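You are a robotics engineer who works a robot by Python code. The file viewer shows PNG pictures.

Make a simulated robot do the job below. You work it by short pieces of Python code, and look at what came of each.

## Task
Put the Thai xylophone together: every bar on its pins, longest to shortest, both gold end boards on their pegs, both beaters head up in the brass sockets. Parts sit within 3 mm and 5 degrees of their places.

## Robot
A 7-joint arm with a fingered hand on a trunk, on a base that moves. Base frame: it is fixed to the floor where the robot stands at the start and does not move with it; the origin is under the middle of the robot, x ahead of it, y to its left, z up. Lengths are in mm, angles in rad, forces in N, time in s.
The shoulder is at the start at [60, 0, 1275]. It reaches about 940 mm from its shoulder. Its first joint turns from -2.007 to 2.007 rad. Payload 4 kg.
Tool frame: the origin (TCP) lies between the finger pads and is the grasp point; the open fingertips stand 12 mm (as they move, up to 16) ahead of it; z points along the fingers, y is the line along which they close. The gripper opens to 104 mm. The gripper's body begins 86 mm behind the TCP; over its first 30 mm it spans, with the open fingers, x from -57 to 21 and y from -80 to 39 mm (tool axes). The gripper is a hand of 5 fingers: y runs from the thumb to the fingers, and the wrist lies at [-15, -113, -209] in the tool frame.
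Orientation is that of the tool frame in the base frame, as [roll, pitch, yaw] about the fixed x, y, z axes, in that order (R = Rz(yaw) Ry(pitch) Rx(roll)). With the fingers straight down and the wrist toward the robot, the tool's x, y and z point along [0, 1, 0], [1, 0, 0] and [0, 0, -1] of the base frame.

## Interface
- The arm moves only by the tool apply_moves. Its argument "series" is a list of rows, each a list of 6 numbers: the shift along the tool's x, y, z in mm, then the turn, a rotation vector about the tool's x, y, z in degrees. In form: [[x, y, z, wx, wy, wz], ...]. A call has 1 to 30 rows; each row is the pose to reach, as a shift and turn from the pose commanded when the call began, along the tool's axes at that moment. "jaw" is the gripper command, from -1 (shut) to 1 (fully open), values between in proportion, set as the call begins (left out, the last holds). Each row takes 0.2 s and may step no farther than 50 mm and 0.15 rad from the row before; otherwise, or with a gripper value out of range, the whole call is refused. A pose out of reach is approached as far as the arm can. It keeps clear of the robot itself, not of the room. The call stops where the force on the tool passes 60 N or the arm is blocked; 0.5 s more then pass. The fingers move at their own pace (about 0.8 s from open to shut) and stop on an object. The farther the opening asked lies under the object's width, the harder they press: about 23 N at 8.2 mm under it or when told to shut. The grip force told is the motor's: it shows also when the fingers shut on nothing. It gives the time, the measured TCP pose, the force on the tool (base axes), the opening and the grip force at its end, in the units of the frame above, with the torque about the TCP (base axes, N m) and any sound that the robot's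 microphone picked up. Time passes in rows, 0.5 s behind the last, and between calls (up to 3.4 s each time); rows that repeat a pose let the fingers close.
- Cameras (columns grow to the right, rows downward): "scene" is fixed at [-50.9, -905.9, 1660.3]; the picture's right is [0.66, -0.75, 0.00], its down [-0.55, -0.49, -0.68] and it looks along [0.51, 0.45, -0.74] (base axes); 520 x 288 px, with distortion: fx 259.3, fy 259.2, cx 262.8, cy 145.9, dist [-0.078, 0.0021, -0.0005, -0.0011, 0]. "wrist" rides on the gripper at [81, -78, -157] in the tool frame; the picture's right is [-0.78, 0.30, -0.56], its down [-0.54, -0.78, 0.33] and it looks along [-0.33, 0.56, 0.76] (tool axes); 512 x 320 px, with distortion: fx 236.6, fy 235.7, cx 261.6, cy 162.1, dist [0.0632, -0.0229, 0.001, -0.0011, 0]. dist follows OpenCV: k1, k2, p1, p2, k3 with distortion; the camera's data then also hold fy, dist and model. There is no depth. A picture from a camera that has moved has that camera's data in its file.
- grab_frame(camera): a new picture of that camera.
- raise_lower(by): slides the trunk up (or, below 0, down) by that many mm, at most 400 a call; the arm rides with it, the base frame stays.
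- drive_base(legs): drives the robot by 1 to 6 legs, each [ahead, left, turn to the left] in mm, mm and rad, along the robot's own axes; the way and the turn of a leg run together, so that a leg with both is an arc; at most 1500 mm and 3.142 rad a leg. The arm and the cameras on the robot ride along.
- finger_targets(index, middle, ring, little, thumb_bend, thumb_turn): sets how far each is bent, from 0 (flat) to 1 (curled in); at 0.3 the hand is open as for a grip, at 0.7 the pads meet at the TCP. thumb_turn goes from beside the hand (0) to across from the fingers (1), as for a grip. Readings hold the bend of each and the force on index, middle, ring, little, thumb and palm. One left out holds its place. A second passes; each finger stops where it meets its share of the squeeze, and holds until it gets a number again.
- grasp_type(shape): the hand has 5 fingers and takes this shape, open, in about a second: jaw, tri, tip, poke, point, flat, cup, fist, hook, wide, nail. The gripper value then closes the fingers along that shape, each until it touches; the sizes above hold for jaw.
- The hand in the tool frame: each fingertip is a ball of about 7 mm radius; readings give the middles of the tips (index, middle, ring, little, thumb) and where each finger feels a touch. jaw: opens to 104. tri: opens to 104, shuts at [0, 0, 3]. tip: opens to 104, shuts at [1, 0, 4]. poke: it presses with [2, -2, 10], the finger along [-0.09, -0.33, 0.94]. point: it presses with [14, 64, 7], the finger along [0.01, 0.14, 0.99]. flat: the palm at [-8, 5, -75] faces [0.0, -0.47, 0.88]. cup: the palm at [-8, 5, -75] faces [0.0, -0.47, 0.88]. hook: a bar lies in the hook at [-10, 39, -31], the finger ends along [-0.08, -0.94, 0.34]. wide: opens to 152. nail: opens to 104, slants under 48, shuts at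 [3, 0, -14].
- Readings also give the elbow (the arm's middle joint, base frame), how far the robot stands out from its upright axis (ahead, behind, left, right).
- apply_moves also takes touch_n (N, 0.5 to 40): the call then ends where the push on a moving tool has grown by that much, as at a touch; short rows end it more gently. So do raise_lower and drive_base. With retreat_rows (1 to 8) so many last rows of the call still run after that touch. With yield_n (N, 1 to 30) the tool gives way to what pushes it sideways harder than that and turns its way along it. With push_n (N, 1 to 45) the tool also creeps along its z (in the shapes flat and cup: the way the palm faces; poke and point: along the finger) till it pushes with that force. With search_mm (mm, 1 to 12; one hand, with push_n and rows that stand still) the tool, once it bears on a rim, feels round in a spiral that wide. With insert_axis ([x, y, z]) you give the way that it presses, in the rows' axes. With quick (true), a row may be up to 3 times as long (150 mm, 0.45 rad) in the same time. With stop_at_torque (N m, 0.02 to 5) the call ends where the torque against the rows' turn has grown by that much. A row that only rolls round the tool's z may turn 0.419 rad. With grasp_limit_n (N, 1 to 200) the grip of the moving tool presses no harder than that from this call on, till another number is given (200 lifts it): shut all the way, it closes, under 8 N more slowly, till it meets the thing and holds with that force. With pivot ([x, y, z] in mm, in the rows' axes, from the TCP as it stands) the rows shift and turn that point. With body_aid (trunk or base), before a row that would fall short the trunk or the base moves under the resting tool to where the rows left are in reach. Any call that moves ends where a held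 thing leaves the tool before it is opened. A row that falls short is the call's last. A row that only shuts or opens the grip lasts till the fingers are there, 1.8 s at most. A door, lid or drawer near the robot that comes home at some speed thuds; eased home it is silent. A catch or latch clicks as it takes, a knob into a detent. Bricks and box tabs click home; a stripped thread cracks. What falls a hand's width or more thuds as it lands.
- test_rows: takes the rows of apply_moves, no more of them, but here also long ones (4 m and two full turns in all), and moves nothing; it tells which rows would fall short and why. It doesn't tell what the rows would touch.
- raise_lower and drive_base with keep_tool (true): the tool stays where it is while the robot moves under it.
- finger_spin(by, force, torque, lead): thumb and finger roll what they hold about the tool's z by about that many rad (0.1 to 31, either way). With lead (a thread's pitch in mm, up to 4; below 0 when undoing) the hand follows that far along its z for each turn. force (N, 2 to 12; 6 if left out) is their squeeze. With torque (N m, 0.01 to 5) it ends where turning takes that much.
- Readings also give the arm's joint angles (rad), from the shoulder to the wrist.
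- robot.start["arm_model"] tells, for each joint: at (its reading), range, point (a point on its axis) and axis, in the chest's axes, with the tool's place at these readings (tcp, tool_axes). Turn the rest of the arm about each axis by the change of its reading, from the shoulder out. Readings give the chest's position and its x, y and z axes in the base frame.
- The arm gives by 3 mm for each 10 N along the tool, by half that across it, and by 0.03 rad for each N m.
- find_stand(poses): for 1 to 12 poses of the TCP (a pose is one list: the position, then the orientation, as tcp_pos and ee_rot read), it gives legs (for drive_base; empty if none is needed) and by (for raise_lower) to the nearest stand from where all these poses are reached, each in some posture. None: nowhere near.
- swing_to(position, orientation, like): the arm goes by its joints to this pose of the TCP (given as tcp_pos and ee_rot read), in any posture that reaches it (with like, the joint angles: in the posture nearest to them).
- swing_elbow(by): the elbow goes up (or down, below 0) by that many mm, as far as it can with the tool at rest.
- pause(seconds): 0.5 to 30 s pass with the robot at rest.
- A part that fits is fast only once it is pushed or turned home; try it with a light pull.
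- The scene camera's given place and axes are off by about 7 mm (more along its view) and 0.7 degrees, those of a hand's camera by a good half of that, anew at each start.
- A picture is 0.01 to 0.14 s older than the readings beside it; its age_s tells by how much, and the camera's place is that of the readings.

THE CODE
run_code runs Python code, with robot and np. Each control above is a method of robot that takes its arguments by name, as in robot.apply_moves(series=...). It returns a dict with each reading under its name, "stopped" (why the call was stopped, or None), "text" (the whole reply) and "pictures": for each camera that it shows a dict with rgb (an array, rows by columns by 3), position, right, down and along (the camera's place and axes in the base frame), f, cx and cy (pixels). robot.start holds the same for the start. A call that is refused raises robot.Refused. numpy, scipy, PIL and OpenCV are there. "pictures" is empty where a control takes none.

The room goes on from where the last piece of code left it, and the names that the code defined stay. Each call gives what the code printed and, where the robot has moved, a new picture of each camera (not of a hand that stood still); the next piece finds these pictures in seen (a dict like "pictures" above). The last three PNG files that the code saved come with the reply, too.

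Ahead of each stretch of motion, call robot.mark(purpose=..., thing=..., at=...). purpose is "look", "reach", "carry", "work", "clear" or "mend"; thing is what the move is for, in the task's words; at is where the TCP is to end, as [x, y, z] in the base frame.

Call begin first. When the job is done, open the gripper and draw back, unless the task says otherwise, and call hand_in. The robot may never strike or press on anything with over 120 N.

Request:
begin()

```text
The code runs in /workdir/runs/start0.
time: 0.0
tcp_pos: [176.8, -522.6, 1089.9]
ee_rot: [3.141, -0.002, 1.571]
wrist_force: [-0.1, 0.6, 0.4]
torque: [-0.02, 0.0, -0.01]
grip_width: 103.3
gripper_force: 0.0
shape: jaw
bend: [0.3, 0.3, 0.3, 0.3, 0.3, 0.97]
finger forces: [0.0, 0.1, 0.1, 0.0, 0.0, 0.0]
fingertips: [[5.2, 58.3, 3.3], [-10.5, 58.7, 4.4], [-27.7, 59.7, 0.1], [-42.6, 56.9, -19.3], [0.1, -59.3, 2.5]]
joint angles: [1.684, 0.836, 0.183, 1.391, 0.616, 1.009, -1.92]
elbow: [31.2, -256.1, 1509.5]
trunk travel left (down, up): [-855.0, 135.0]
robot x, y, heading: [1.6, 2.3, 0.0]
stands out: [276.0, 276.0, 276.0, 592.0]
chest position: [0.5, -2.0, 1275.6]
chest axes: [[1.0, 0.0, 0.0], [0.0, 1.0, 0.0013], [0.0, -0.0013, 1.0]]
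at 0 s; pictures: scene, wrist
```

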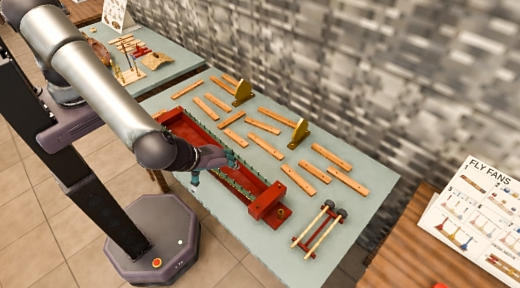

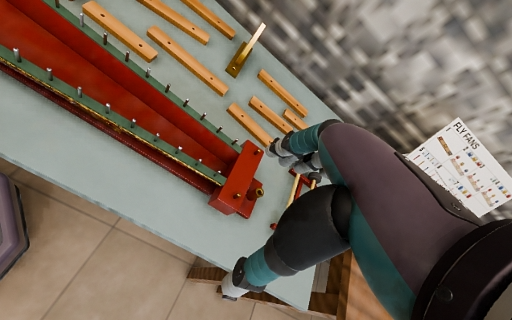

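```python
import numpy as np, cv2, os
from PIL import Image
print(robot.start.keys())
for k,v in robot.start.items():
    if k not in('pictures',): print(k, v)
for c,p in robot.start['pictures'].items():
    print(c,{k:(v if k!='rgb' else v.shape) for k,v in p.items()})
def big(rgb,name,s=3,box=None):
    im=Image.fromarray(rgb)
    if box: im=im.crop(box)
    im=im.resize((int(im.width*s),int(im.height*s)),Image.LANCZOS); im.save(name)
big(robot.start['pictures']['scene']['rgb'],'s.png',3)
big(robot.start['pictures']['wrist']['rgb'],'w.png',3)
print(os.getcwd(), os.listdir('.'))
print([m for m in dir(robot) if not m.startswith('_')])
```

```text
dict_keys(['stopped', 'text', 'time', 'tcp_pos', 'ee_rot', 'wrist_force', 'torque', 'grip_width', 'gripper_force', 'shape', 'bend', 'finger forces', 'fingertips', 'joint angles', 'elbow', 'trunk travel left (down, up)', 'robot x, y, heading', 'stands out', 'chest position', 'chest axes', 'pictures', 'arm_model'])
stopped None
text time: 0.0
tcp_pos: [176.8, -522.6, 1089.9]
ee_rot: [3.141, -0.002, 1.571]
wrist_force: [-0.1, 0.6, 0.4]
torque: [-0.02, 0.0, -0.01]
grip_width: 103.3
gripper_force: 0.0
shape: jaw
bend: [0.3, 0.3, 0.3, 0.3, 0.3, 0.97]
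finger forces: [0.0, 0.1, 0.1, 0.0, 0.0, 0.0]
fingertips: [[5.2, 58.3, 3.3], [-10.5, 58.7, 4.4], [-27.7, 59.7, 0.1], [-42.6, 56.9, -19.3], [0.1, -59.3, 2.5]]
joint angles: [1.684, 0.836, 0.183, 1.391, 0.616, 1.009, -1.92]
elbow: [31.2, -256.1, 1509.5]
trunk travel left (down, up): [-855.0, 135.0]
robot x, y, heading: [1.6, 2.3, 0.0]
stands out: [276.0, 276.0, 276.0, 592.0]
chest position: [0.5, -2.0, 1275.6]
chest axes: [[1.0, 0.0, 0.0], [0.0, 1.0, 0.0013], [0.0, -0.0013, 1.0]]
time 0.0
tcp_pos [176.8, -522.6, 1089.9]
ee_rot [3.141, -0.002, 1.571]
wrist_force [-0.1, 0.6, 0.4]
torque [-0.02, 0.0, -0.01]
grip_width 103.3
gripper_force 0.0
shape jaw
bend [0.3, 0.3, 0.3, 0.3, 0.3, 0.97]
finger forces [0.0, 0.1, 0.1, 0.0, 0.0, 0.0]
fingertips [[5.2, 58.3, 3.3], [-10.5, 58.7, 4.4], [-27.7, 59.7, 0.1], [-42.6, 56.9, -19.3], [0.1, -59.3, 2.5]]
joint angles [1.684, 0.836, 0.183, 1.391, 0.616, 1.009, -1.92]
elbow [31.2, -256.1, 1509.5]
trunk travel left (down, up) [-855.0, 135.0]
robot x, y, heading [1.6, 2.3, 0.0]
stands out [276.0, 276.0, 276.0, 592.0]
chest position [0.5, -2.0, 1275.6]
chest axes [[1.0, 0.0, 0.0], [0.0, 1.0, 0.0013], [0.0, -0.0013, 1.0]]
arm_model {'at': [1.68407, 0.83671, 0.18291, 1.3919, 0.6154, 1.00915, -1.91969], 'range': [[-1.95477, 1.95477], [-0.31416, 2.70526], [-2.56563, 2.56563], [0.03491, 2.6529], [-2.86234, 2.86234], [-2.00713, 2.00713], [-3.00197, 3.00197]], 'point': [[60.0, 1.5, -99.9], [60.0, 1.7, 0.1], [51.2, -75.7, 70.6], [30.6, -256.2, 234.9], [40.7, -345.4, 168.0], [62.0, -534.9, 25.6], [104.1, -535.0, -30.3]], 'axis': [[0.0, -0.0013, -1.0], [0.9936, -0.1131, 0.0001], [-0.084, -0.7368, 0.6709], [0.9908, 0.01, 0.135], [0.0895, -0.7964, -0.5981], [0.7505, -0.3408, 0.5662], [0.6019, -0.0013, -0.7986]], 'slides': [False, False, False, False, False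, False, False], 'tcp': [175.5, -520.3, -183.6], 'tool_axes': [[0.0, 1.0, -0.0017], [1.0, 0.0, 0.0001], [0.0001, -0.0017, -1.0]]}
scene {'position': array([ -50.9, -905.9, 1660.3]), 'right': array([ 0.6633, -0.7484,  0.    ]), 'down': array([-0.5512, -0.4886, -0.6763]), 'along': array([ 0.5061,  0.4486, -0.7366]), 'f': 259.3, 'cx': 262.8, 'cy': 145.9, 'fy': 259.2, 'dist': array([-0.078 ,  0.0021, -0.0005, -0.0011,  0.    ]), 'model': 'radial', 'age_s': 0.044, 'rgb': (288, 520, 3)}
wrist {'position': array([  98.1, -442.4, 1247.7]), 'right': array([ 0.2952, -0.7772,  0.5557]), 'down': array([-0.7768, -0.5339, -0.3341]), 'along': array([ 0.5563, -0.333 , -0.7613]), 'f': 236.6, 'cx': 261.6, 'cy': 162.1, 'fy': 235.7, 'dist': array([ 0.0632, -0.0229,  0.001 , -0.0011,  0.    ]), 'model': 'radial', 'age_s': 0.024, 'rgb': (320, 512, 3)}
/workdir/runs/start0 ['now.json', '.link', '.new', '.mark', 's.png', 'w.png', '.shown', 'printed.txt', 'pics']
['Refused', 'start']
at 0 s; pictures: s.png, w.png
```

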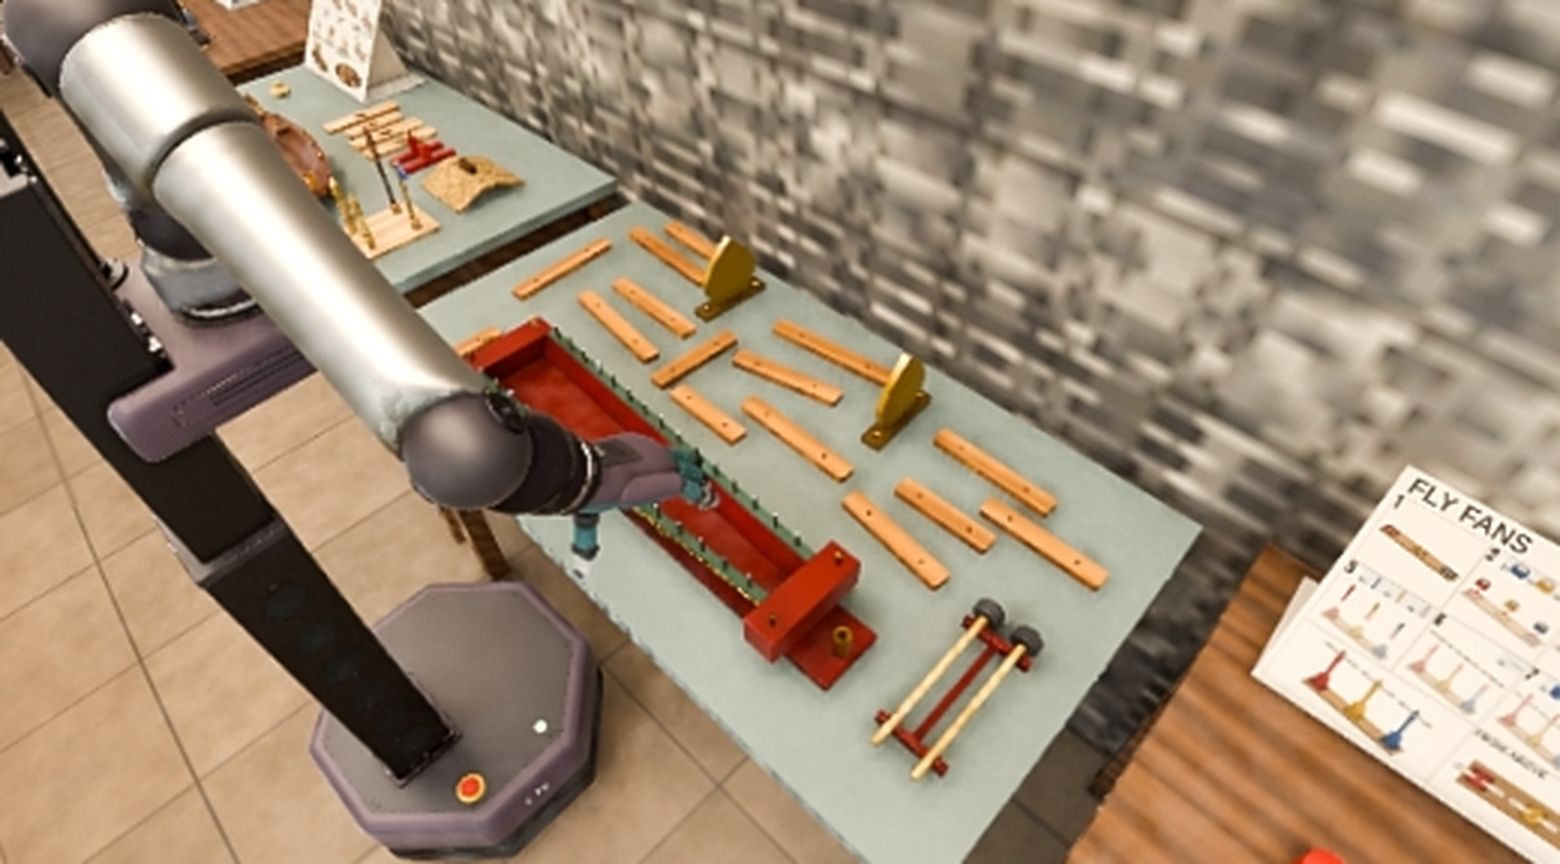

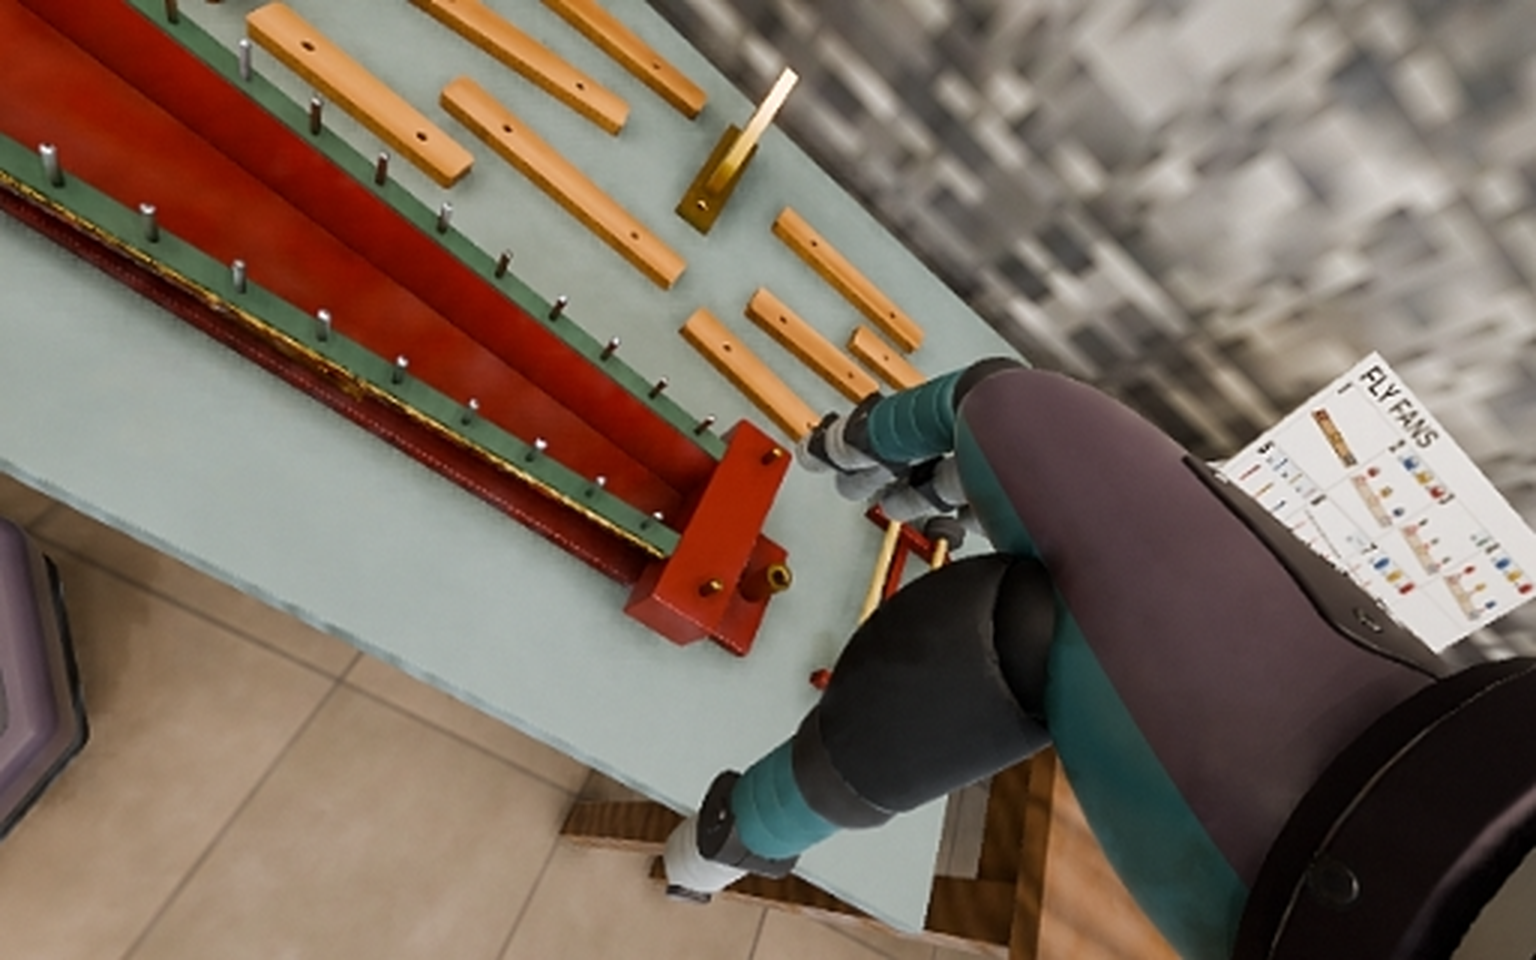

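```python
from scipy.spatial.transform import Rotation as Rot
from scipy.optimize import least_squares
np.set_printoptions(precision=2,suppress=True,linewidth=160)
def Kof(p): return np.array([[p['f'],0,p['cx']],[0,p.get('fy',p['f']),p['cy']],[0,0,1.]])
def Rcam(p):
    M=np.array([p['right'],p['down'],p['along']]).T
    u,s,vt=np.linalg.svd(M); return u@vt
def ray(p,uv):
    uv=np.asarray(uv,float).reshape(-1,1,2)
    n=cv2.undistortPointsIter(uv,Kof(p),np.array(p['dist'],float),None,None,(cv2.TERM_CRITERIA_COUNT|cv2.TERM_CRITERIA_EPS,50,1e-9)).reshape(-1,2)
    d=np.c_[n,np.ones(len(n))]@Rcam(p).T
    return d/np.linalg.norm(d,axis=1,keepdims=True)
def proj(p,X):
    X=np.asarray(X,float).reshape(-1,3)
    c=(X-p['position'])@Rcam(p)
    x=c[:,0]/c[:,2]; y=c[:,1]/c[:,2]
    k1,k2,p1,p2,k3=p['dist']; r2=x*x+y*y
    f=1+k1*r2+k2*r2**2+k3*r2**3
    xd=x*f+2*p1*x*y+p2*(r2+2*x*x); yd=y*f+p1*(r2+2*y*y)+2*p2*x*y
    return np.c_[xd*p['f']+p['cx'],yd*p.get('fy',p['f'])+p['cy']]
def onz(p,uv,z):
    d=ray(p,uv); t=(z-p['position'][2])/d[:,2]
    return p['position']+d*t[:,None]
def tri(obs):
    A=np.zeros((3,3));b=np.zeros(3)
    for p,uv in obs:
        d=ray(p,uv)[0]; M=np.eye(3)-np.outer(d,d); A+=M; b+=M@p['position']
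    X=np.linalg.solve(A,b)
    return X,[np.linalg.norm(proj(p,X)[0]-uv) for p,uv in obs]
S0=robot.start['pictures']['scene']; W0=robot.start['pictures']['wrist']
f3=lambda x,y:np.array([(x+.5)/3-.5,(y+.5)/3-.5])
pairs={'pegfar':((839,556),(776,454)),'pegnear':((773,619),(714,585)),'sock':((842,634),(781,575)),'basecorner':((826,686),(745,655)),
'holeA':((866,515),(727,346)),'holeB':((946,441),(814,243)),'holeC':((879,432),(702,205)),'tablecorner':((940,880),(922,932))}
for k,(a,b) in pairs.items():
    print(k,*tri([(S0,f3(*a)),(W0,f3(*b))]))
g=robot.grab_frame(camera='scene'); print(g.keys(), g['text'])
```

```text
pegfar [ 394.48 -594.02  863.52] [np.float64(0.8737238069070671), np.float64(1.4880037575915857)]
pegnear [ 281.21 -590.07  858.33] [np.float64(1.5936906334590875), np.float64(2.9496458937067107)]
sock [ 335.64 -650.82  820.17] [np.float64(1.3145447715039023), np.float64(2.117046773775919)]
basecorner [ 288.02 -667.27  773.87] [np.float64(0.9253097524726083), np.float64(1.4938963963923964)]
holeA [ 521.08 -545.5   783.08] [np.float64(1.4489237698400936), np.float64(2.36404674658138)]
holeB [ 679.57 -567.53  813.84] [np.float64(0.24053520490211178), np.float64(0.3891377076199395)]
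holeC [ 658.12 -463.5   778.61] [np.float64(0.06217003848245702), np.float64(0.109993381302952)]
tablecorner [ 184.96 -894.44  769.77] [np.float64(4.030115546649185), np.float64(5.869203168400436)]
dict_keys(['stopped', 'text', 'taken', 'pictures']) taken
at 0 s; pictures: none, as the robot has not moved
```

```python
def grab(cam,n=1):
    ps=[robot.grab_frame(camera=cam)['pictures'][cam] for i in range(n)]
    p=dict(ps[-1]); p['rgb']=np.clip(np.mean([q['rgb'].astype(float) for q in ps],0)+.5,0,255).astype(np.uint8)
    return p
def ortho(p,z,x0,x1,y0,y1,s=1.0,grid=50,name=None):
    # picture: up = +x, left = +y
    H=int((x1-x0)*s);W=int((y1-y0)*s)
    xs=x1-(np.arange(H)+.5)/s; ys=y1-(np.arange(W)+.5)/s
    X,Y=np.meshgrid(xs,ys,indexing='ij')
    P=np.c_[X.ravel(),Y.ravel(),np.full(X.size,z)]
    uv=proj(p,P); c=(P-p['position'])@Rcam(p)
    bad=(c[:,2]<10)|((c[:,0]**2+c[:,1]**2)/c[:,2]**2>2.2)
    uv[bad]=-100
    im=cv2.remap(p['rgb'],uv[:,0].reshape(H,W).astype(np.float32),uv[:,1].reshape(H,W).astype(np.float32),cv2.INTER_CUBIC)
    if grid:
        im=im.copy()
        for x in np.arange(np.ceil(x0/grid)*grid,x1,grid):
            r=int((x1-x)*s); cv2.line(im,(0,r),(8,r),(0,0,255),1); cv2.putText(im,str(int(x)),(10,r+4),0,.4,(0,0,255),1)
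            for y in np.arange(np.ceil(y0/grid)*grid,y1,grid):
                cv2.circle(im,(int((y1-y)*s),r),1,(0,0,255),-1)
        for y in np.arange(np.ceil(y0/grid)*grid,y1,grid):
            c=int((y1-y)*s); cv2.line(im,(c,0),(c,8),(0,0,255),1); cv2.putText(im,str(int(y)),(c-14,20),0,.35,(0,0,255),1)
    if name: Image.fromarray(im).save(name)
    return im
S0a=grab('scene',8); W0a=grab('wrist',8)
ortho(S0a,775,100,900,-1000,400,1.1,name='o1.png')
ortho(W0a,775,100,900,-1000,400,1.1,name='o2.png')
big(S0a['rgb'],'s.png',6,(120,50,380,220))
```

```text
at 0 s; pictures: o1.png, o2.png, s.png
```

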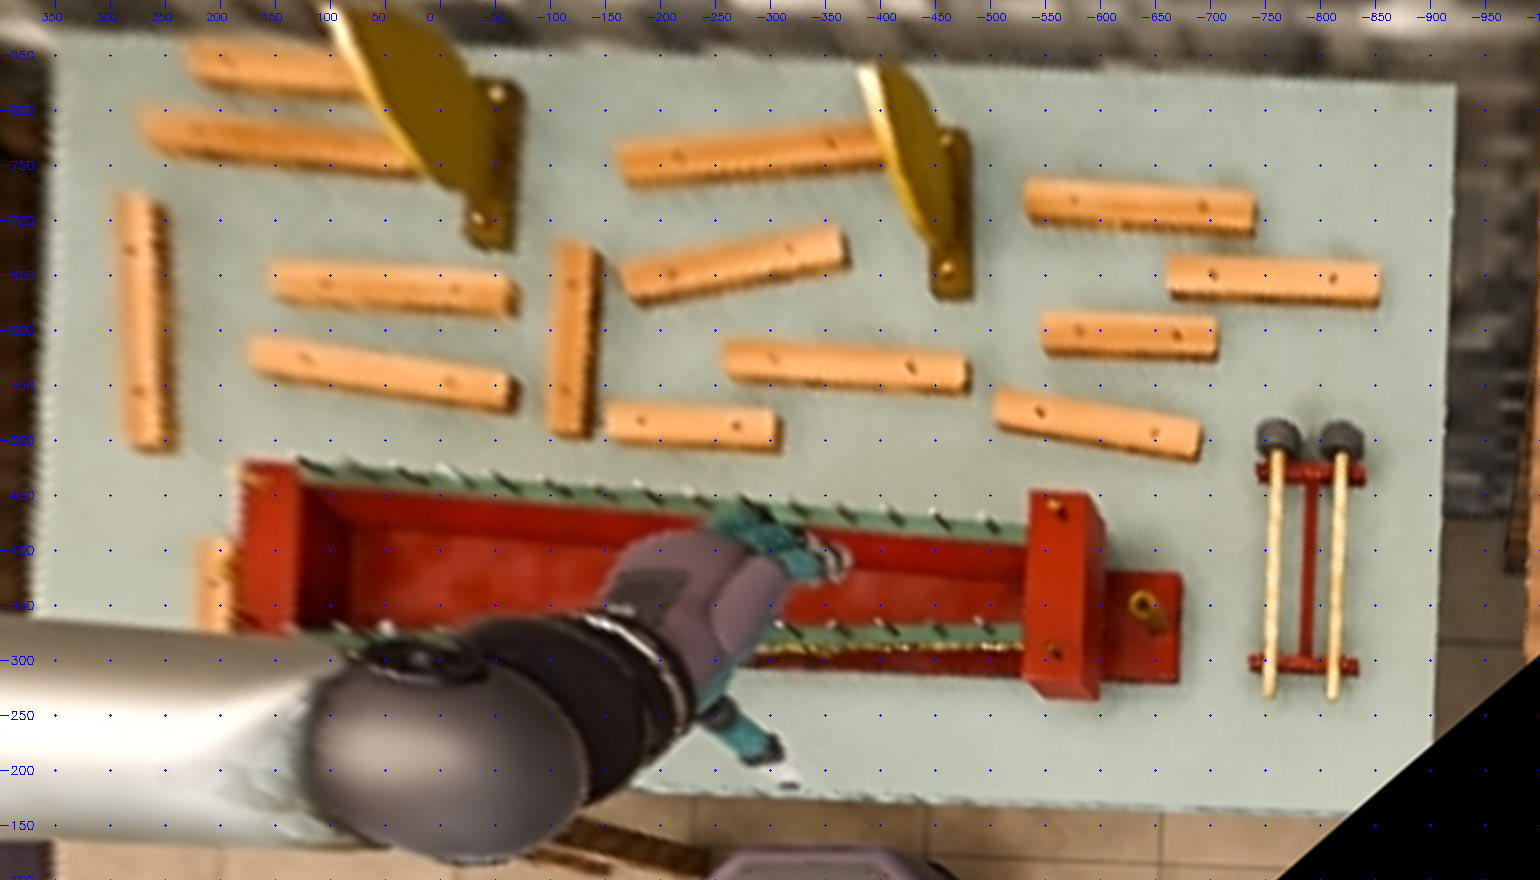

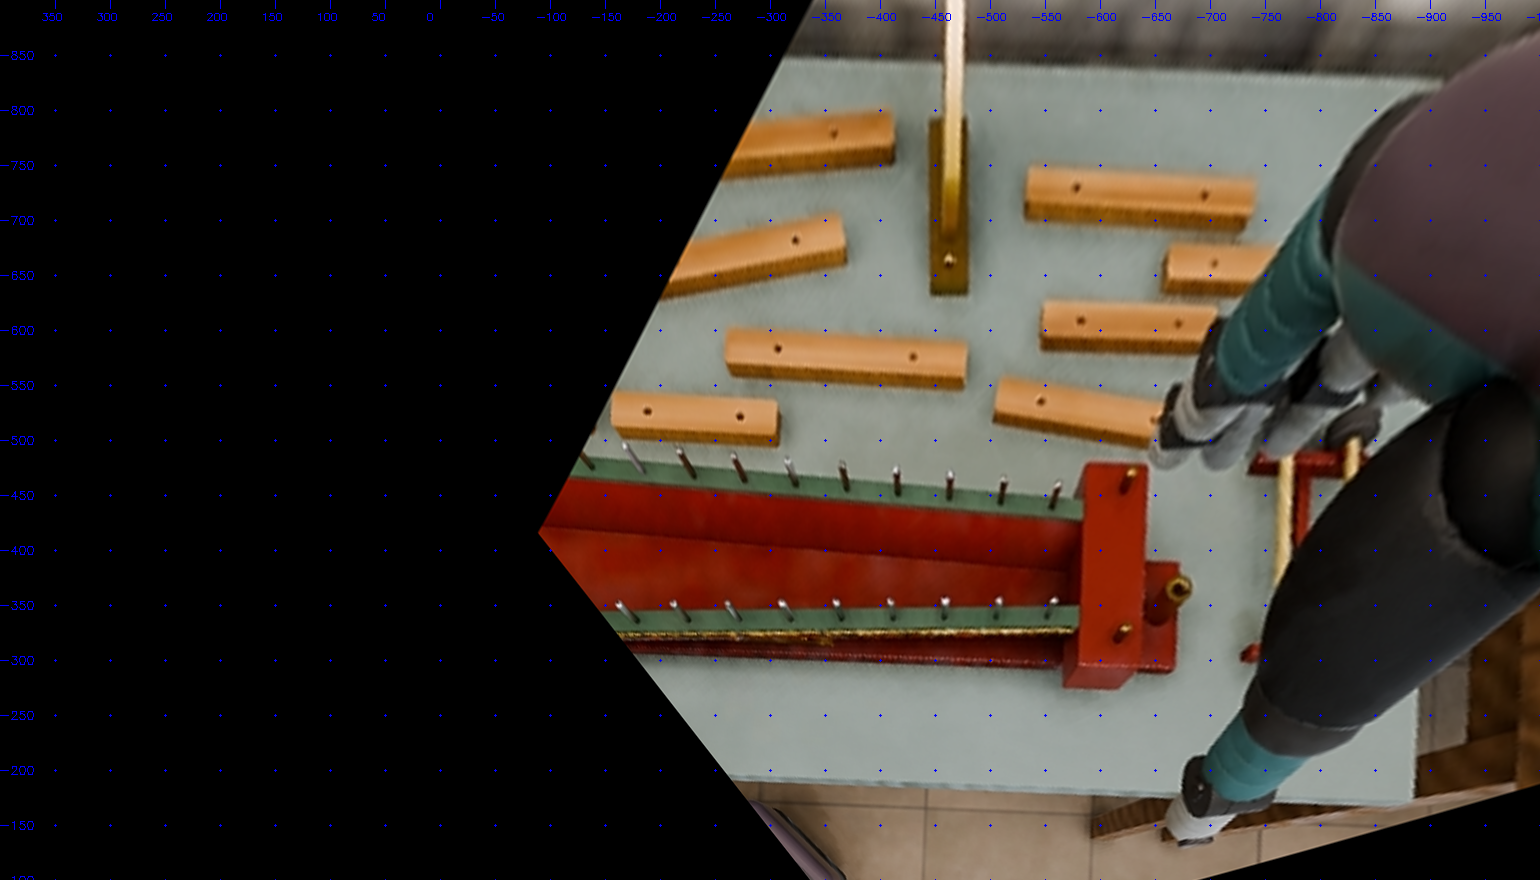

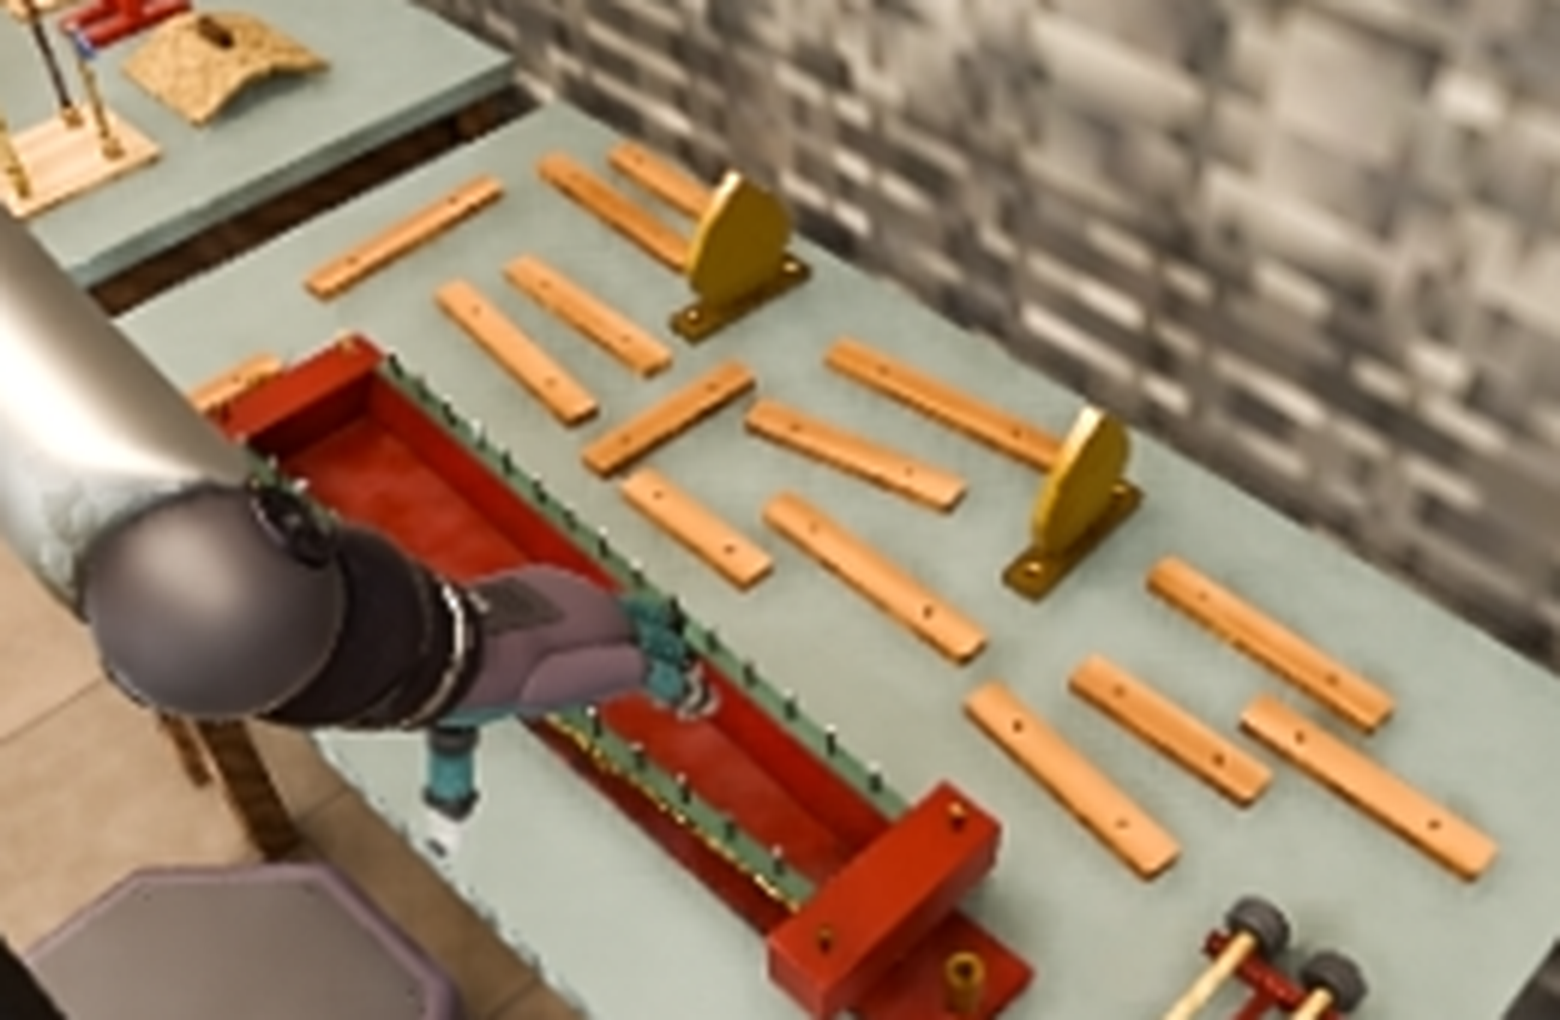

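```python
AM=robot.start['arm_model']
q0=np.array(AM['at']); QR=np.array(AM['range']); PT=np.array(AM['point']); AX=np.array(AM['axis']); AX/=np.linalg.norm(AX,axis=1,keepdims=True)
T0p=np.array(AM['tcp']); T0R=np.array(AM['tool_axes']).T
def fk(q,pts=False):
    R=np.eye(3); t=np.zeros(3); P=[]
    for i in range(7):
        P.append(R@PT[i]+t)
        Ri=Rot.from_rotvec(AX[i]*(q[i]-q0[i])).as_matrix()
        t=R@(PT[i]-Ri@PT[i])+t; R=R@Ri
    return (R@T0p+t,R@T0R,np.array(P)) if pts else (R@T0p+t,R@T0R)
def ik(p,R,chest,qi,w=0.02):
    def f(q):
        a,B=fk(q)
        return np.r_[(a+chest-p),200*Rot.from_matrix(B@R.T).as_rotvec(),w*10*(q-qi)]
    r=least_squares(f,np.clip(qi,QR[:,0]+.03,QR[:,1]-.03),bounds=(QR[:,0]+.02,QR[:,1]-.02))
    return r.x,np.linalg.norm(r.fun[:6])
def Rdown(yaw):  # yaw: direction (deg) of tool y in base
    a=np.radians(yaw); y=np.array([np.cos(a),np.sin(a),0]); z=np.array([0,0,-1.]); return np.c_[np.cross(y,z),y,z]
print(Rdown(0))
im=cv2.resize(S0a['rgb'],None,fx=3,fy=3,interpolation=cv2.INTER_CUBIC)
def dot(im,p,X,s=3,col=(0,255,0),txt=None,r=3):
    u=(proj(p,X)[0]+.5)*s-.5; cv2.circle(im,(int(u[0]),int(u[1])),r,col,-1)
    if txt: cv2.putText(im,txt,(int(u[0])+4,int(u[1])),0,.45,col,1)
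for z in (1275,1175,1125,1075,1025,975): dot(im,S0,[60,0,z],txt=str(z))
for x in (-250,-200,-150,-100,-50,0,100,200): dot(im,S0,[x,0,250],col=(255,255,0),txt=str(x))
for x in (-250,-200,-150,-100,-50,0,100,150): dot(im,S0,[x,-70,1075],col=(0,255,255),txt=str(x))
for z in (300,500,700,900,1100): dot(im,S0,[-100,-40,z],col=(255,0,255),txt=str(z))
Image.fromarray(im[:,:800]).save('s.png')
```

```text
[[-0.  1.  0.]
 [ 1.  0.  0.]
 [ 0.  0. -1.]]
at 0 s; pictures: s.png
```

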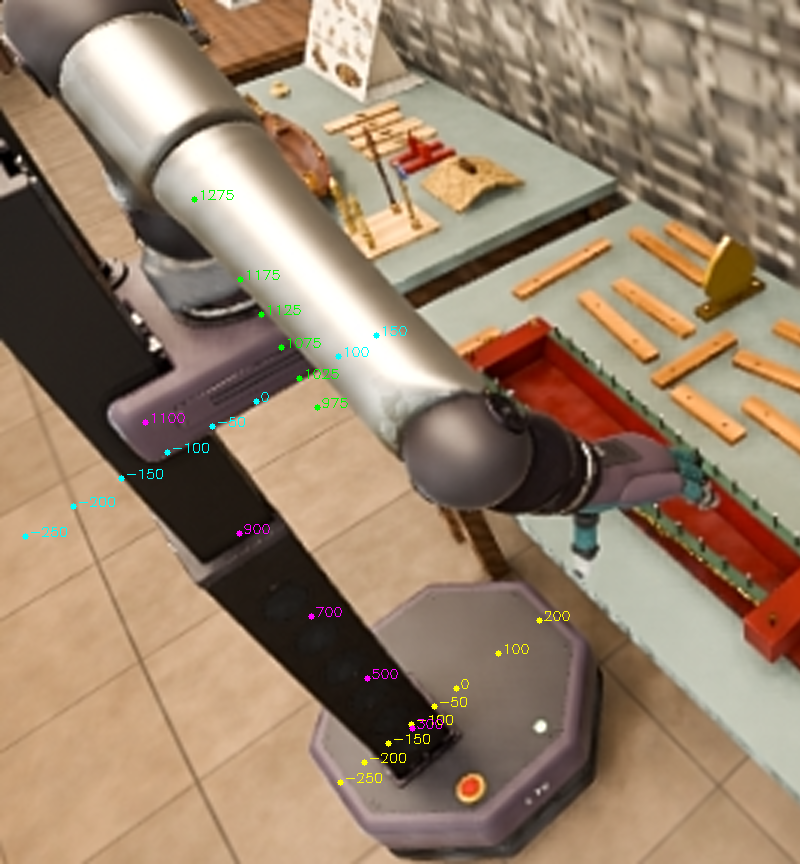

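```python
print(onz(S0,f3(497,575),0), onz(S0,f3(1100,790),0))
bars0={1:(845,150,0),2:(770,140,0),3:(610,270,90),4:(640,45,0),5:(560,55,0),6:(590,-120,90),7:(765,-290,8),8:(660,-270,12),9:(570,-370,0),10:(515,-230,0),11:(715,-635,0),12:(648,-755,0),13:(598,-625,0),14:(520,-600,-8),15:(330,205,90)}
def cont(p0,y0,p1,y1,chest,q,n=8):
    for s in np.linspace(0,1,n+1)[1:]:
        q,e=ik(np.array(p0)*(1-s)+np.array(p1)*s,Rdown(y0*(1-s)+y1*s),chest,q)
    return q,e
for chest in ([100,-50,1200],[100,-400,1200]):
    chest=np.array(chest,float); print('chest',chest)
    qh,e=cont([177,-523,1090]+chest*[1,1,0],0,[500,chest[1],950],0,chest,q0); print(qh,e)
    for k,b in bars0.items():
        q,e=cont([500,chest[1],950],0,[b[0],b[1],778],b[2],chest,qh,5); print(k,q,round(e,1))
    for y in (30,-100,-250,-400,-545):
        for yaw in (90,-90):
            q,e=cont([500,chest[1],950],0,[345,y,860],yaw,chest,qh,8); print('slot',y,yaw,q,round(e,1))
```

```text
[[250.8  347.18  -0.  ]] [[  773.8  -1045.02     0.  ]]
chest [ 100.  -50. 1200.]
[-0.21  0.54 -0.29  2.47  2.84  0.52 -2.83] 0.0012047882667171861
1 [-0.4   1.49 -0.2   0.86  2.84 -0.21 -2.42] 0.0
2 [-0.56  1.37 -0.35  1.25  2.84  0.03 -2.26] 0.0
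3 [-0.51  1.31 -0.15  1.33  1.41  0.71 -2.3 ] 0.0
4 [-0.72  1.33 -0.57  1.81  2.84  0.51 -2.12] 0.0
5 [-1.14  1.54 -0.8   2.04  2.84  0.72 -1.66] 0.0
6 [ 0.12  1.32 -0.39  1.44  1.2   1.13 -2.79] 0.0
7 [ 0.35  1.42 -0.29  1.06  1.56  0.55 -1.81] 0.0
8 [ 0.4   1.28 -0.26  1.48  1.87  0.63 -2.36] 0.0
9 [ 0.57  1.28 -0.36  1.56  1.96  0.74 -2.42] 0.0
10 [ 0.33  1.23 -0.35  2.    2.43  0.89 -2.8 ] 0.0
11 [ 0.9   1.89 -2.06  0.05  2.73  0.79 -1.27] 54.3
12 [ 1.04  1.89 -2.12  0.05  2.84  0.73 -1.43] 100.1
13 [ 1.05  1.86 -0.78  0.05  1.47  1.   -1.39] 5.4
14 [ 0.91  1.57 -0.59  0.84  1.61  0.92 -1.84] 0.0
15 [-1.16  1.32 -0.42  2.21  2.45  1.17 -2.98] 0.0
slot 30 90 [-1.11  1.73 -1.03  2.44  2.19  1.99 -2.98] 4.4
slot 30 -90 [-1.16  0.93 -0.3   2.29  2.84 -0.48 -0.36] 0.0
slot -100 90 [-0.81  1.88 -1.2   2.3   2.01  1.99 -2.98] 57.5
slot -100 -90 [-1.02  1.12 -0.56  2.49  2.84 -0.02 -0.63] 0.0
slot -250 90 [ 0.98  0.94 -0.03  1.94  0.46  0.89 -2.98] 0.0
slot -250 -90 [-0.47  1.32 -0.79  2.47  2.84  0.43 -1.13] 0.0
slot -400 90 [ 1.08  1.1  -0.12  1.45  0.37  1.23 -2.98] 0.0
slot -400 -90 [ 0.2   1.17 -0.77  2.19  2.84  0.44 -1.73] 0.0
slot -545 90 [ 1.14  1.43 -0.32  0.72  0.49  1.67 -2.98] 0.0
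slot -545 -90 [ 0.73  1.08 -0.52  1.79  2.84  0.2  -2.14] 0.0
chest [ 100. -400. 1200.]
[-0.21  0.54 -0.29  2.47  2.84  0.52 -2.83] 0.0012047880126310351
1 [-0.74  1.86 -0.35  0.05  2.84 -0.57 -2.  ] 85.5
2 [-0.81  1.86 -0.33  0.05  2.84 -0.72 -1.99] 39.3
3 [-0.67  1.76  1.    0.63  1.57 -0.29 -2.98] 79.2
4 [-1.12  1.46 -0.48  1.07  2.84 -0.34 -1.74] 0.0
5 [-1.32  1.42 -0.54  1.26  2.84 -0.3  -1.58] 0.0
6 [-0.45  1.27 -0.13  1.47  1.47  0.71 -2.45] 0.0
7 [-0.25  1.3  -0.14  1.36  2.77  0.17 -2.63] 0.0
8 [-0.5   1.24 -0.32  1.73  2.83  0.46 -2.53] 0.0
9 [-0.79  1.44 -0.7   2.04  2.84  0.83 -2.02] 0.0
10 [-1.46  1.58 -0.81  2.07  2.84  0.6  -1.4 ] 0.0
11 [ 0.43  1.31 -0.14  1.33  1.85  0.4  -2.17] 0.0
12 [ 0.56  1.37 -0.36  1.24  1.73  0.67 -2.07] 0.0
13 [ 0.41  1.23 -0.27  1.72  2.23  0.66 -2.59] 0.0
14 [ 0.34  1.23 -0.34  1.99  2.52  0.84 -2.75] 0.0
15 [-1.4   1.35 -0.3   1.26  1.92  0.4  -1.95] 0.0
slot 30 90 [-0.91  0.94  0.11  1.94  2.36  0.39 -2.94] 0.0
slot 30 -90 [-1.19  1.21  0.13  1.17  2.84 -1.4  -0.14] 0.0
slot -100 90 [-0.95  0.91 -0.2   2.25  2.27  0.77 -2.98] 0.0
slot -100 -90 [-1.15  1.01  0.04  1.69  2.84 -1.07 -0.16] 0.0
slot -250 90 [-1.13  1.34 -0.82  2.44  2.15  1.56 -2.98] 0.0
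slot -250 -90 [-1.16  0.91 -0.17  2.13  2.84 -0.69 -0.27] 0.0
slot -400 90 [-0.95  1.83 -1.14  2.37  2.08  1.99 -2.98] 38.7
slot -400 -90 [-1.1   1.03 -0.46  2.44  2.84 -0.21 -0.51] 0.0
slot -545 90 [ 0.95  0.91  0.03  2.08  0.52  0.76 -2.98] 0.0
slot -545 -90 [-0.71  1.29 -0.72  2.51  2.84  0.31 -0.92] 0.0
at 0 s; pictures: none, as the robot has not moved
```

```python
mid=QR.mean(1); half=(QR[:,1]-QR[:,0])/2
rng=np.random.default_rng(0)
def best_ik(p,R,chest,n=10):
    out=[]
    for i in range(n):
        qi=mid+half*rng.uniform(-.7,.7,7)
        def f(q):
            a,B=fk(q); return np.r_[(a+chest-p),200*Rot.from_matrix(B@R.T).as_rotvec(),1.0*((q-mid)/half)**2]
        r=least_squares(f,qi,bounds=(QR[:,0],QR[:,1]),max_nfev=60)
        out.append((r.cost,r.x,np.linalg.norm(r.fun[:6])))
    out.sort(key=lambda t:t[0]); return out[0]
chest=np.array([70,-150,1275.])
for nm,p,yaw in [('b7',[765,-290,778],8),('b2',[770,140,778],0),('b3',[610,270,778],90),('b5',[560,55,778],0),('b9',[570,-370,778],0),('s1A',[355,30,860],90),('s5A',[350,-135,860],90),('s8A',[350,-260,860],90),('s1B',[355,30,860],-90),('s5B',[350,-135,860],-90)]:
    c,q,e=best_ik(np.array(p,float),Rdown(yaw),chest,5); print(nm,q,round(e,1),'elbow',fk(q,True)[2][3]+chest)
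def rel_rows(p0,R0,poses):
    return [list(map(float,np.r_[R0.T@(np.array(p)-p0),np.degrees(Rot.from_matrix(R0.T@R).as_rotvec())])) for p,R in poses]
def pose_of(r): return np.array(r['tcp_pos'],float),Rot.from_euler('xyz',r['ee_rot']).as_matrix()
p0,R0=pose_of(robot.start)
t=robot.test_rows(series=rel_rows(p0,R0,[([400,-150,1050],Rdown(0)),([420,150,1030],Rdown(10)),([680,150,900],Rdown(0)),([680,150,800],Rdown(0)),([500,150,950],Rdown(45)),([290,180,900],Rdown(90))]))
print(t)
```

```text
b7 [ 0.57  1.64  0.5   0.95 -0.27  0.09 -0.59] 0.0 elbow [ 424.55 -335.69 1250.37]
b2 [-0.58  1.69 -0.27  0.68 -0.49  0.27  1.12] 0.0 elbow [ 421.03   41.13 1232.09]
b3 [-0.25  1.77  0.79  0.77 -0.26  0.5  -1.3 ] 0.0 elbow [ 462.25  -63.49 1205.35]
b5 [-0.5   1.4   0.04  1.68  0.6  -0.61 -0.11] 0.0 elbow [ 432.06   17.47 1336.09]
b9 [ 0.53  1.41 -0.11  1.57 -0.8  -0.59  0.33] 0.0 elbow [ 428.45 -322.54 1330.36]
s1A [ 0.2   1.26  0.4   2.18 -0.86 -0.35 -0.81] 0.0 elbow [ 456.57 -215.3  1381.57]
s5A [ 0.18  1.19 -0.2   2.17 -1.58 -0.8  -0.34] 0.0 elbow [ 449.65 -204.79 1405.88]
s8A [ 0.29  1.26 -0.48  1.98 -1.84 -1.06 -0.28] 0.0 elbow [ 449.38 -242.74 1382.59]
s1B [-0.66  1.19  0.31  1.87  2.22 -0.92  0.17] 0.0 elbow [ 386.76   51.68 1403.62]
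s5B [-1.24  1.37 -0.57  2.2   0.83  0.27  1.65] 0.0 elbow [ 242.82  175.84 1343.07]
{'stopped': None, 'text': 'every row is in reach\nfingertips at the last pose, as now bent (base frame): [[283.0, 238.0, 896.0], [300.0, 239.0, 895.0], [317.0, 239.0, 899.0], [332.0, 237.0, 918.0], [289.0, 121.0, 898.0]]', 'every row is in reach': '', 'fingertips at the last pose, as now bent (base frame)': [[283.0, 238.0, 896.0], [300.0, 239.0, 895.0], [317.0, 239.0, 899.0], [332.0, 237.0, 918.0], [289.0, 121.0, 898.0]], 'pictures': {}}
at 0 s; pictures: scene, wrist
```

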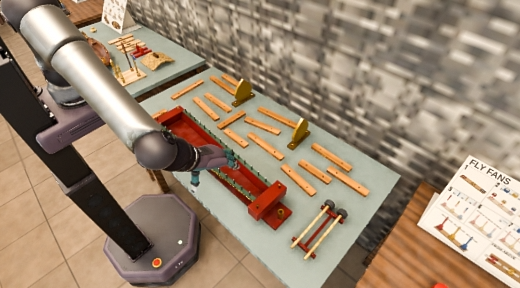

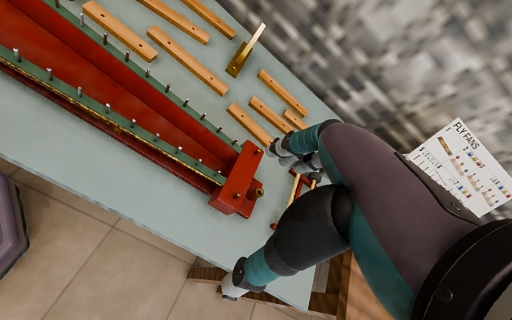

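```python
from scipy.spatial.transform import Slerp
import pickle
class St: pass
st=St(); st.r=robot.start; st.cmd=pose_of(robot.start); st.log=[]
VIEWS=[]   # wrist views with the readings beside them
def note(r,show=True):
    st.r=r; st.log.append({k:v for k,v in r.items() if k!='pictures'})
    if show:
        p,R=pose_of(r)
        print('t',r['time'],'tcp',p,'rot',r['ee_rot'],'F',r['wrist_force'],'T',r['torque'],'w',r['grip_width'],'gf',r['gripper_force'],'stop',r['stopped'])
        print('   q',r['joint angles'],'elbow',r['elbow'],'ff',r['finger forces'],'chest',r['chest position'])
        extra=[l for l in r['text'].split('\n') if l.split(':')[0] not in robot.start]
        if extra: print('   ',extra)
    return r
def snap(tag,n=4):
    p=grab('wrist',n); p['tag']=tag; p['tcp']=pose_of(st.r); p['tips']=np.array(st.r['fingertips']); p['id']=len(VIEWS); VIEWS.append(p); return p
def make_path(start,wps,v=42.,w=0.125,blend=60.,acc=14.,v0=6.,v1=5.):
    P=[np.array(start[0],float)]+[np.array(a[0],float) for a in wps]; Rs=[start[1]]+[a[1] for a in wps]
    rr=Rot.from_matrix(np.array(Rs)); k=v/w
    L=np.array([max(np.linalg.norm(P[i+1]-P[i]),k*(rr[i+1]*rr[i].inv()).magnitude(),1e-3) for i in range(len(P)-1)])
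    s=np.r_[0,np.cumsum(L)]; sl=Slerp(s,rr); P=np.array(P)
    lin=lambda u:(np.array([np.interp(u,s,P[:,j]) for j in range(3)]),sl(np.clip(u,0,s[-1])))
    bl=[0]+[min(wps[i-1][2] if len(wps[i-1])>2 else blend,L[i-1]*(.5 if i>1 else .9),L[i]*(.5 if i<len(L)-1 else .9)) for i in range(1,len(L))]+[0]
    def at(u):
        for i in range(1,len(L)):
            if bl[i]>0 and abs(u-s[i])<bl[i]:
                t=(u-s[i]+bl[i])/(2*bl[i]); (a,Ra),(b,Rb),(c,Rc)=lin(s[i]-bl[i]),lin(s[i]),lin(s[i]+bl[i])
                return (1-t)**2*a+2*t*(1-t)*b+t*t*c, Rot.from_rotvec((1-t)**2*(Ra*Rb.inv()).as_rotvec()+t*t*(Rc*Rb.inv()).as_rotvec())*Rb
        return lin(u)
    u=np.linspace(0,s[-1],400); vv=np.minimum(v,np.minimum(np.sqrt(v0**2+2*acc*u),np.sqrt(v1**2+2*acc*(s[-1]-u))))
    t=np.r_[0,np.cumsum(np.diff(u)/(.5*(vv[1:]+vv[:-1])))]; n=int(np.ceil(t[-1]))
    out=[at(np.interp(tt,t,u)) for tt in np.linspace(0,t[-1],n+1)[1:]]
    return [(a,b.as_matrix()) for a,b in out]
def run(poses,show=True,**kw):
    rows=rel_rows(*st.cmd,poses)
    r=robot.apply_moves(series=rows,**kw); note(r,show)
    if r['stopped'] or any(k in kw for k in('push_n','yield_n')): st.cmd=pose_of(r)
    else: st.cmd=(np.array(poses[-1][0],float),poses[-1][1])
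    return r
def check(poses):
    idx=list(range(len(poses))) if len(poses)<=30 else list(np.linspace(0,len(poses)-1,30).round().astype(int))
    return robot.test_rows(series=rel_rows(*st.cmd,[poses[i] for i in idx]))['text']
def go(wps,jaw=None,show=True,hold=0,kw={},**pk):
    poses=make_path(st.cmd,wps,**pk); poses+= [poses[-1]]*hold
    t=check(poses)
    if not t.startswith('every row is in reach'): raise RuntimeError(t)
    for i in range(0,len(poses),30):
        k=dict(kw)
        if jaw is not None and i==0: k['jaw']=jaw
        r=run(poses[i:i+30],show,**k)
        if r['stopped']: break
    return r
W0a['tag']='start'; W0a['tcp']=pose_of(robot.start); W0a['id']=0; W0a['tips']=np.array(robot.start['fingertips']); VIEWS.append(W0a)
robot.mark(purpose='reach',thing='longest bar',at=[247,-673,1090])
r=note(robot.drive_base(legs=[[70,-150,0]])); print(r['robot x, y, heading']); st.cmd=pose_of(r)
v=snap('afterdrive')
robot.mark(purpose='look',thing='bars and pins',at=[370,-330,1020])
r=go([([370,-330,1020],Rdown(10))],jaw=0.1)
print(r['pictures'].keys(), r['fingertips'])
v2=snap('s1')
big(v['rgb'],'a.png',3); big(v2['rgb'],'b.png',3)
```

```text
t 1.8 tcp [ 244.8 -674.5 1090.3] rot [3.141, -0.004, 1.571] F [-0.7, 0.8, -0.7] T [0.0, -0.01, 0.01] w 103.3 gf 0.0 stop None
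   q [1.684, 0.838, 0.183, 1.389, 0.614, 1.011, -1.918] elbow [101.8, -408.1, 1507.7] ff [0.1, 0.0, 0.0, 0.0, 0.0, 0.0] chest [70.4, -152.8, 1276.7]
[69.1, -149.5, -0.001]
t 4.7 tcp [ 369.9 -330.  1018.4] rot [-3.136, 0.0, 1.738] F [-0.7, 0.1, -0.1] T [0.02, 0.01, -0.02] w 56.5 gf 0.1 stop None
   q [1.868, 0.848, 0.925, 2.398, 1.21, -0.019, -2.578] elbow [50.5, -400.6, 1505.4] ff [0.0, 0.1, 0.0, 0.1, 0.0, 0.0] chest [70.0, -150.8, 1274.8]
    ["joints allow a turn about the tool's z of: [0.0, -3.491]"]
dict_keys([]) [[6.2, 35.7, 4.2], [-11.1, 36.3, 4.2], [-26.9, 37.2, 0.3], [-42.6, 38.5, -13.3], [0.3, -35.6, 3.4]]
at 5 s; pictures: scene, wrist, a.png, b.png
```

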